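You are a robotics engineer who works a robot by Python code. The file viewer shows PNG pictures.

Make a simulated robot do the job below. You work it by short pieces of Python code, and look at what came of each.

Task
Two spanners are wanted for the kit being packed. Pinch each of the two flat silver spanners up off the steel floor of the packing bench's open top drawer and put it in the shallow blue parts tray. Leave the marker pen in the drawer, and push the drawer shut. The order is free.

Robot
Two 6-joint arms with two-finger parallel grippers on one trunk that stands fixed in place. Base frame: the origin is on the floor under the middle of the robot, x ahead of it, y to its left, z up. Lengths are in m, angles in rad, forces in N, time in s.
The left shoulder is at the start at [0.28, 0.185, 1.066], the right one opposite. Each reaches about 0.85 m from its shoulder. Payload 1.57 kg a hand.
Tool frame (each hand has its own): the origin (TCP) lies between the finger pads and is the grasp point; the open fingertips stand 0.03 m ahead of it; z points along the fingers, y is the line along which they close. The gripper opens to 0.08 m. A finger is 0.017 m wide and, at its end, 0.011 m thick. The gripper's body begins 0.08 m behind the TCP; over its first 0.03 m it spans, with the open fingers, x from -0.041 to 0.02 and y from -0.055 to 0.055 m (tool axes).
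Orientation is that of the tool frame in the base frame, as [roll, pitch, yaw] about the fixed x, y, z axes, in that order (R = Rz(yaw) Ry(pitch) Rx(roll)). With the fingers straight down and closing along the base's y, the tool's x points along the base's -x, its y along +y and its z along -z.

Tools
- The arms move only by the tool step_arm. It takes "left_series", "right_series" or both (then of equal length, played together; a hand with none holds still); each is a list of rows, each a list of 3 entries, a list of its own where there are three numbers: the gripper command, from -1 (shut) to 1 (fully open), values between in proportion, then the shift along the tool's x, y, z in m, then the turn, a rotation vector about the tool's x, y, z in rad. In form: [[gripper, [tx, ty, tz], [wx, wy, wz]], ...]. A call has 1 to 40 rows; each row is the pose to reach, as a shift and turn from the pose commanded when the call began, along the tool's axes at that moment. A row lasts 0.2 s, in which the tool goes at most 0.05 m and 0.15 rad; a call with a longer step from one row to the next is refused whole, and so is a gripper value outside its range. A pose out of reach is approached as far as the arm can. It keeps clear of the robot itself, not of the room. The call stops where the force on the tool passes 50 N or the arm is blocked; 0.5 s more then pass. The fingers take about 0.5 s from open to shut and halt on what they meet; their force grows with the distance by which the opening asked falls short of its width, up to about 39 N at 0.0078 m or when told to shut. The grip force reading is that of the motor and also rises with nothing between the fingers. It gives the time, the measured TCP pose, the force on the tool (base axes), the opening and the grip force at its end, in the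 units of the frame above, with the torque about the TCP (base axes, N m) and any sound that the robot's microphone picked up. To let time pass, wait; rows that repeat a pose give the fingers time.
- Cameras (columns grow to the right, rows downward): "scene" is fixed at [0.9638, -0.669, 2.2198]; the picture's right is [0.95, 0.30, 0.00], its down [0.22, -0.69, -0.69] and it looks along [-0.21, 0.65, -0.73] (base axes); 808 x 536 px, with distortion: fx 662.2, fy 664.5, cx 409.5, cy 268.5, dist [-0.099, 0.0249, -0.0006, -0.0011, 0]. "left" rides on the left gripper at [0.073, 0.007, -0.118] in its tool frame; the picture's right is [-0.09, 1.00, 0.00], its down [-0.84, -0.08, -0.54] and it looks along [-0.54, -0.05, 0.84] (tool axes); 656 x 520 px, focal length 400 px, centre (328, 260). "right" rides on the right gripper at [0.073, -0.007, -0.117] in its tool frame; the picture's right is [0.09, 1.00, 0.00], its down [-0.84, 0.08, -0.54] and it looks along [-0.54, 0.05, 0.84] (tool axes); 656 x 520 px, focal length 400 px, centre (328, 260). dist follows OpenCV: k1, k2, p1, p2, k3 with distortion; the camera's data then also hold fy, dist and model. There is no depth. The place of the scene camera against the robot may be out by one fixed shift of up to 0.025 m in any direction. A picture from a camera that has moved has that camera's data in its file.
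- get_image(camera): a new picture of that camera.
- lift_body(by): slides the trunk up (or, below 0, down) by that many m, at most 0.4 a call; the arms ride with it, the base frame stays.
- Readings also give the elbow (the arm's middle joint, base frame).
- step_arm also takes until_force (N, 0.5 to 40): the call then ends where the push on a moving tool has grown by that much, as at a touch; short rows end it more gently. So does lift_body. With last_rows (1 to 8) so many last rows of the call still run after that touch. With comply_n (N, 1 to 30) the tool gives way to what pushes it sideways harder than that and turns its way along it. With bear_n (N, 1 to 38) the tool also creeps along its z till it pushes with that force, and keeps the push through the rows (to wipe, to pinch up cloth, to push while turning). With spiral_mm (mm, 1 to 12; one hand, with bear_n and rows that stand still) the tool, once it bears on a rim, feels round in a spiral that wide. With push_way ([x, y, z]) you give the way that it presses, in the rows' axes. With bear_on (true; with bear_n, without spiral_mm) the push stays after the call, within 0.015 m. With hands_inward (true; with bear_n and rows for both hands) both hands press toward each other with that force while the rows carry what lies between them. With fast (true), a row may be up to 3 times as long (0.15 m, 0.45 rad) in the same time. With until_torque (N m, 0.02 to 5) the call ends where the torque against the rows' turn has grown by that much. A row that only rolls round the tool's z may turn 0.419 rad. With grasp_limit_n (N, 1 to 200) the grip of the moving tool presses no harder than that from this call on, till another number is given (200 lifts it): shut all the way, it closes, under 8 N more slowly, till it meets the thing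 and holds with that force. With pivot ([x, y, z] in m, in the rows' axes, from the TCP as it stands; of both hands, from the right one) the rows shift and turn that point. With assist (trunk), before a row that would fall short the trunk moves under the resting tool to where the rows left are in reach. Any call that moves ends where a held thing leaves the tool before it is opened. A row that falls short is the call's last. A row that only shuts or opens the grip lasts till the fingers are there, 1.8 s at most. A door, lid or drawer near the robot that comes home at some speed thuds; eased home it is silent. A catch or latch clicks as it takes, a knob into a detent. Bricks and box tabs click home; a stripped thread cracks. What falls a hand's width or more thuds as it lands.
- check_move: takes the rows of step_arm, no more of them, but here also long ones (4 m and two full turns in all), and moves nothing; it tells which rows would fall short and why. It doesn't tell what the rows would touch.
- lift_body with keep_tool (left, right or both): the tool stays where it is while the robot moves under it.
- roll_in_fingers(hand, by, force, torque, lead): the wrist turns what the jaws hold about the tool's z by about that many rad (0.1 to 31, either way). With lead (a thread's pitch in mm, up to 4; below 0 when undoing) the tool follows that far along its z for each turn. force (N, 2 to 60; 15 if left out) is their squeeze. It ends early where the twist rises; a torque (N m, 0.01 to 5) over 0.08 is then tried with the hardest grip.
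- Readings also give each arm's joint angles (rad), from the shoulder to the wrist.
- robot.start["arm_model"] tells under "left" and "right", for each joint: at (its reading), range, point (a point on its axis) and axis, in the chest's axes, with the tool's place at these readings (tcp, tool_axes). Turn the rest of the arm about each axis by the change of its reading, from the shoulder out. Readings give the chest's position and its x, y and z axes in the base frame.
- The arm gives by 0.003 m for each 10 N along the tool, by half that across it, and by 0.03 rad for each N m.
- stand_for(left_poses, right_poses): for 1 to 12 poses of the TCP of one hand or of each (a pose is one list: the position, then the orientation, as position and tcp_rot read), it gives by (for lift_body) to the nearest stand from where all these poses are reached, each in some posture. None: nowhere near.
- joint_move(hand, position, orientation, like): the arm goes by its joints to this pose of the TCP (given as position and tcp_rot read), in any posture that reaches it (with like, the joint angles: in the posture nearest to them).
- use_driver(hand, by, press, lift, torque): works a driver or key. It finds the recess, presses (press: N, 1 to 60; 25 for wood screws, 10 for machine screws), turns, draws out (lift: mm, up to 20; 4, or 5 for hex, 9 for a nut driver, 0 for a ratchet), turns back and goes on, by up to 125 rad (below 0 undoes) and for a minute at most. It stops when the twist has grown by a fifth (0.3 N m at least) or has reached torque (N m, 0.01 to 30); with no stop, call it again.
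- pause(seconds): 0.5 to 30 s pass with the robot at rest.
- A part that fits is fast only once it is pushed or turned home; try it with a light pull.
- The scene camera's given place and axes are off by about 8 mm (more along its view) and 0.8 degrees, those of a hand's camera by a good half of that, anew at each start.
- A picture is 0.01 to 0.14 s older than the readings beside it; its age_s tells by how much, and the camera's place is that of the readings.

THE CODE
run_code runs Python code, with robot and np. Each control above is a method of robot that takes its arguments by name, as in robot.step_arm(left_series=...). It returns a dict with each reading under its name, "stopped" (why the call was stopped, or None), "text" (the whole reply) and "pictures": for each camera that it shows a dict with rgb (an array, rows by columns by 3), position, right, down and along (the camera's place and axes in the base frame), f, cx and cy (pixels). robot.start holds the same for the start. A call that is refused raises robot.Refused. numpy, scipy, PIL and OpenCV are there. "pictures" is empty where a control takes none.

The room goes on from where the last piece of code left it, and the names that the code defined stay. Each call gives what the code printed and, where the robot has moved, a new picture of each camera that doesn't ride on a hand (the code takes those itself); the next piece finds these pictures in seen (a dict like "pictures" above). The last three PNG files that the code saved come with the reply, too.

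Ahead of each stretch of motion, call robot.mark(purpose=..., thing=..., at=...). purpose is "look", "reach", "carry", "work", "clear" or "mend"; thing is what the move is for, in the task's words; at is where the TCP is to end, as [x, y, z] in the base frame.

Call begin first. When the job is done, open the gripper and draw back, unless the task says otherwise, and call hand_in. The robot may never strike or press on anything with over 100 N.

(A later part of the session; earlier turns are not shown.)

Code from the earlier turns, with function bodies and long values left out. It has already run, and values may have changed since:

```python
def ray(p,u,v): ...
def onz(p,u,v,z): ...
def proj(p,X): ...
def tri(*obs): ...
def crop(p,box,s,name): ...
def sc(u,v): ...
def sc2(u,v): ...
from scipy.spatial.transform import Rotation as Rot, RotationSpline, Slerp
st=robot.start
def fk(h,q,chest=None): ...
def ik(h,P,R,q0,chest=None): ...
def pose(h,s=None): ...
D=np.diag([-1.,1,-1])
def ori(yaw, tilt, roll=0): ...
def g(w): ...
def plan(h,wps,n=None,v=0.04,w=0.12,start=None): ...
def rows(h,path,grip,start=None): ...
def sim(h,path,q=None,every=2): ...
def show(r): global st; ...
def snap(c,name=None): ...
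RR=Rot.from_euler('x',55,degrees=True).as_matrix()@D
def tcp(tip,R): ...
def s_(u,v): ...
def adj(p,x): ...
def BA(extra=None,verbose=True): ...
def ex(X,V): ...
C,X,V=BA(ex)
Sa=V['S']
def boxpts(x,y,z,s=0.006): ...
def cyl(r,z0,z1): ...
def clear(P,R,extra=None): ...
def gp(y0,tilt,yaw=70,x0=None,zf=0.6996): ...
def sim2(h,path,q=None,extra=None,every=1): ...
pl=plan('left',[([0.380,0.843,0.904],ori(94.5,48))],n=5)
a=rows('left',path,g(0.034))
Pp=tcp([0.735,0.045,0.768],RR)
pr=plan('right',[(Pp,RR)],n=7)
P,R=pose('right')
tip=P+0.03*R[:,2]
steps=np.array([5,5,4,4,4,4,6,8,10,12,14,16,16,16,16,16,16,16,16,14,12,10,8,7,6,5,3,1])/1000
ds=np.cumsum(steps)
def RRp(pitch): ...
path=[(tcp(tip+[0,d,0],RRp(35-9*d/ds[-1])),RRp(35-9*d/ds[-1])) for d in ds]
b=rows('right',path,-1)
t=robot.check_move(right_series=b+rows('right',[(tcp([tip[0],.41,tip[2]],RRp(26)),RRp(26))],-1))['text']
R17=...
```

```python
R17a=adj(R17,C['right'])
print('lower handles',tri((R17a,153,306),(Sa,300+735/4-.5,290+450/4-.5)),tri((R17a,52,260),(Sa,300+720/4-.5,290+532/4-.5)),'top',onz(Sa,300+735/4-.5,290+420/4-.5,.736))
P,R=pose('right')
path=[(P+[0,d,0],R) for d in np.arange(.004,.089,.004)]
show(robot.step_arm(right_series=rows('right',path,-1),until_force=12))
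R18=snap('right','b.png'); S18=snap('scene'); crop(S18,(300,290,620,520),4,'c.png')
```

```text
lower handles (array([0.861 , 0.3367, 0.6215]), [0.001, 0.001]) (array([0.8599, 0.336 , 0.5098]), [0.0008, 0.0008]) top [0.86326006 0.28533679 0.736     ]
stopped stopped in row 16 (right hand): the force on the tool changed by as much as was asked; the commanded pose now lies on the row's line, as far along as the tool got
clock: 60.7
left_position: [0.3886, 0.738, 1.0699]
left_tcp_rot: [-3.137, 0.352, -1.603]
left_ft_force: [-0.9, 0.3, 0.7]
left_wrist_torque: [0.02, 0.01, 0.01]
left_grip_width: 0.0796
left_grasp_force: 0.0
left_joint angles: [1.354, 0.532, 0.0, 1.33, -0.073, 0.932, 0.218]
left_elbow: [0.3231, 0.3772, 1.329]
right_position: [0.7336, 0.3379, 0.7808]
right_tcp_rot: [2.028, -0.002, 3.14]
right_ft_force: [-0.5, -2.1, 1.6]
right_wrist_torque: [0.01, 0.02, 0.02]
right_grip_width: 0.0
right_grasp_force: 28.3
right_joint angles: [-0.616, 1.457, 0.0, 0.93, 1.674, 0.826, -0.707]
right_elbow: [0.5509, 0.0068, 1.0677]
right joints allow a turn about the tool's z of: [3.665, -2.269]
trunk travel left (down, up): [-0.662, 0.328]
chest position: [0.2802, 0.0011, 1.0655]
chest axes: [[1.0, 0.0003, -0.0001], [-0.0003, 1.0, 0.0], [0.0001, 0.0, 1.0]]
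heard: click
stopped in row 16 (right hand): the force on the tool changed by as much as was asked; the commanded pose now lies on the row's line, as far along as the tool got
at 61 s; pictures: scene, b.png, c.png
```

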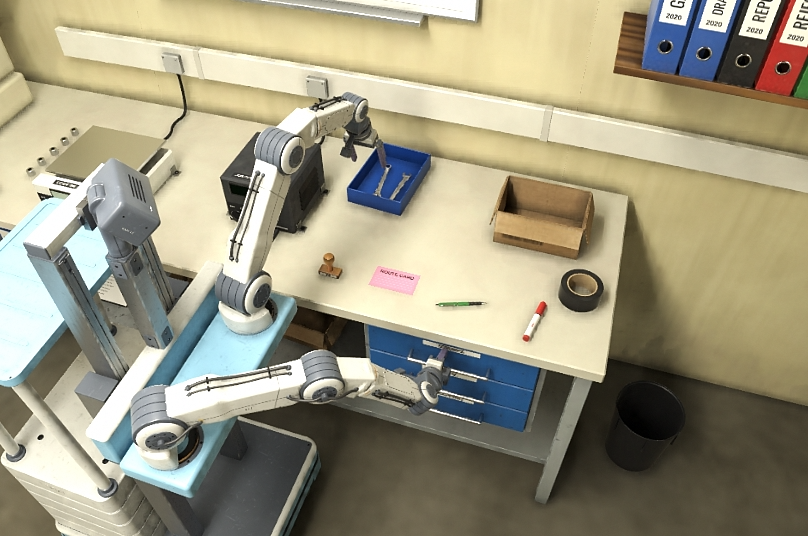

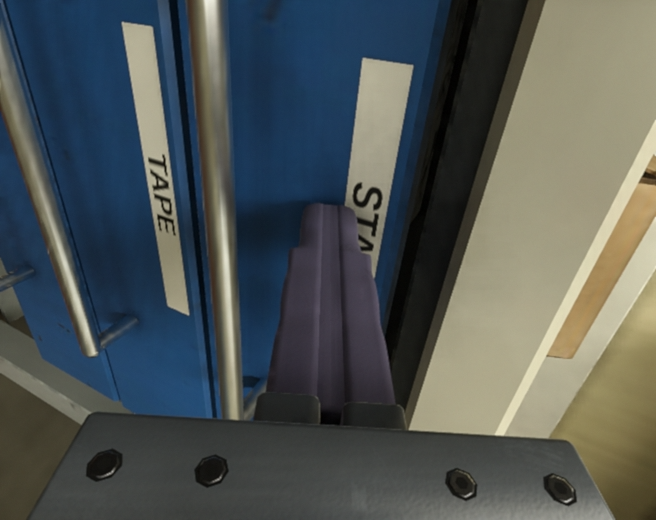

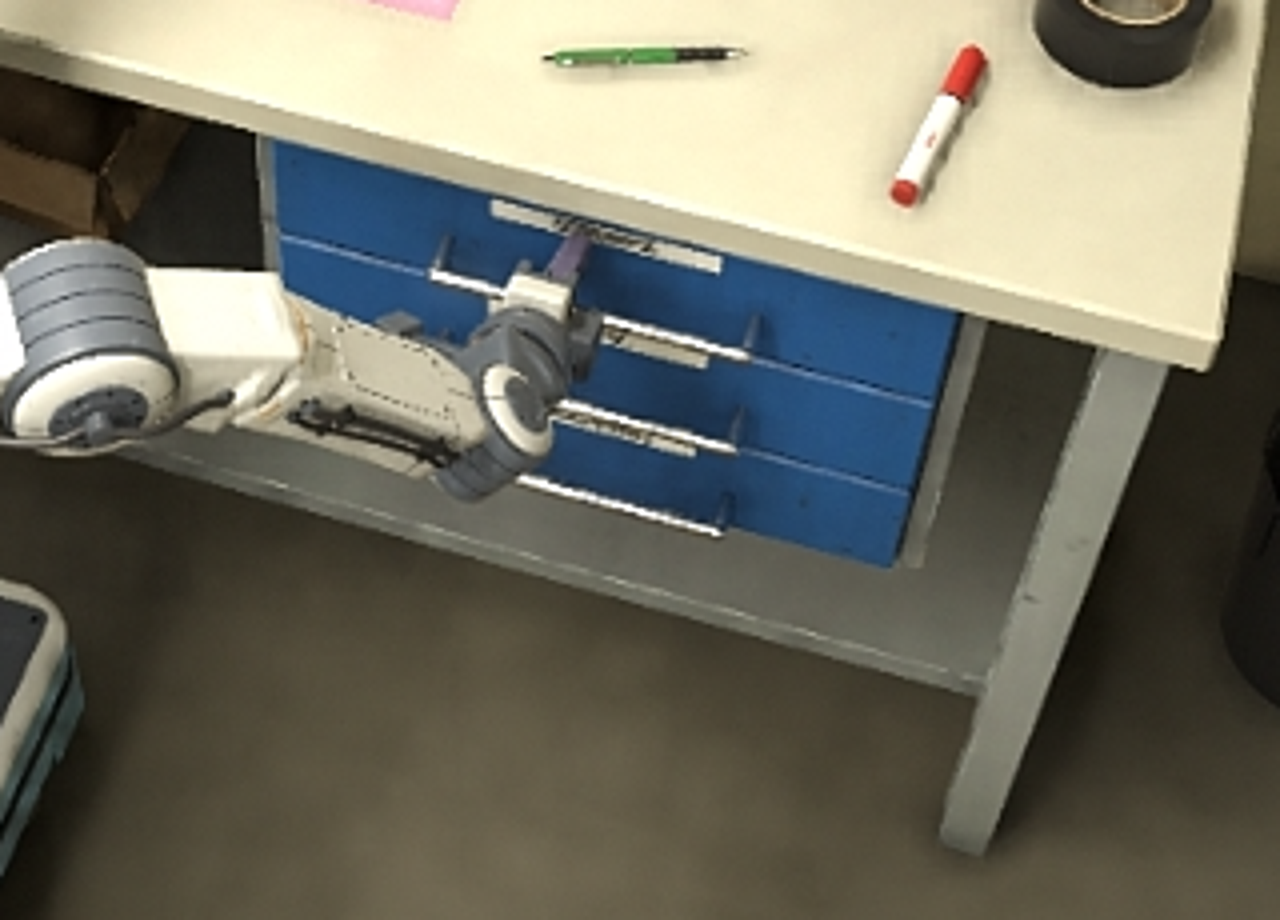

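```python
P,R=pose('right')
E=P+[-.01,-.17,.06]
robot.mark(purpose='clear',thing='the shut top drawer',at=E.tolist())
b=rows('right',plan('right',[(E,R)],n=7),-1)
for i,x in zip((-3,-2,-1),(-.3,.5,1.)): b[i][0]=x
show(robot.step_arm(right_series=b))
R19=snap('right','b.png'); S19=snap('scene'); crop(S19,(300,290,620,520),4,'c.png'); snap('left','a.png')
print('top handle',onz(Sa,300+747/4-.5,290+356/4-.5,.736))
```

```text
stopped None
clock: 62.7
left_position: [0.3887, 0.7383, 1.0694]
left_tcp_rot: [-3.136, 0.352, -1.601]
left_ft_force: [0.0, 0.3, -0.5]
left_wrist_torque: [-0.07, 0.0, 0.01]
left_grip_width: 0.0796
left_grasp_force: 0.1
left_joint angles: [1.354, 0.534, 0.0, 1.328, -0.073, 0.932, 0.216]
left_elbow: [0.3235, 0.3771, 1.3325]
right_position: [0.7244, 0.1674, 0.8383]
right_tcp_rot: [2.028, 0.003, 3.139]
right_ft_force: [-0.1, -0.1, 0.1]
right_wrist_torque: [-0.01, 0.02, 0.01]
right_grip_width: 0.0799
right_grasp_force: 0.1
right_joint angles: [-0.328, 1.098, 0.0, 1.588, 1.653, 1.018, -1.063]
right_elbow: [0.5733, -0.0853, 1.1865]
right joints allow a turn about the tool's z of: [4.014, -1.92]
trunk travel left (down, up): [-0.662, 0.328]
chest position: [0.2802, 0.0011, 1.0655]
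chest axes: [[1.0, 0.0, -0.0001], [0.0, 1.0, -0.0001], [0.0001, 0.0001, 1.0]]
top handle [0.85903155 0.33653271 0.736     ]
at 63 s; pictures: scene, b.png, c.png, a.png
```

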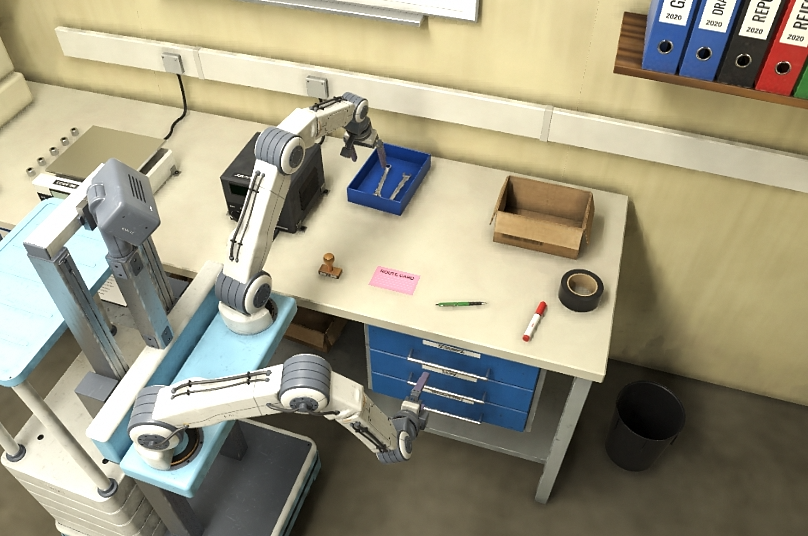

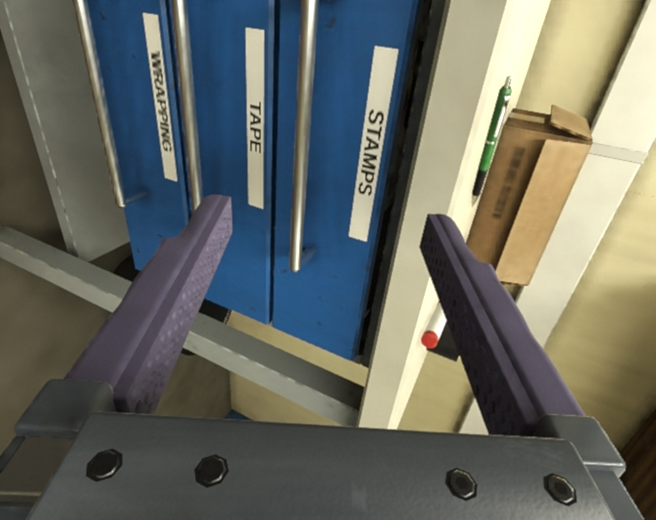

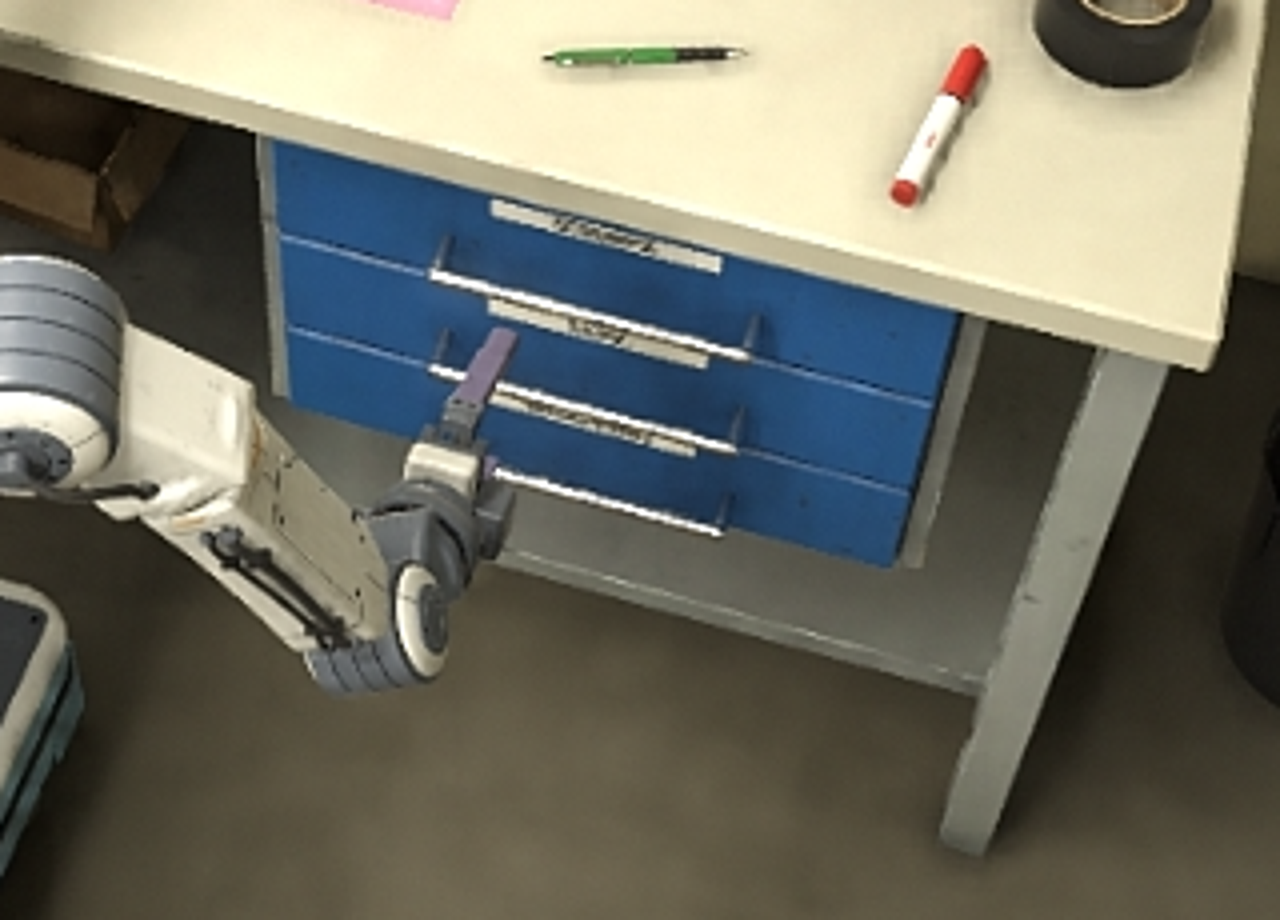

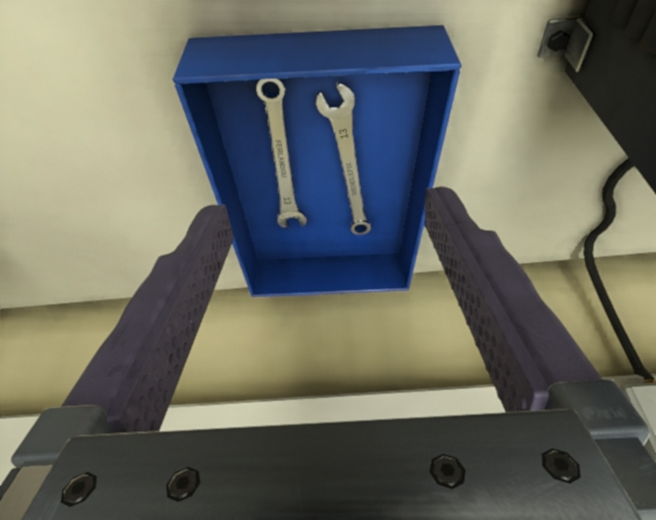

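Request:
hand_in()

```text
Handed in.
```

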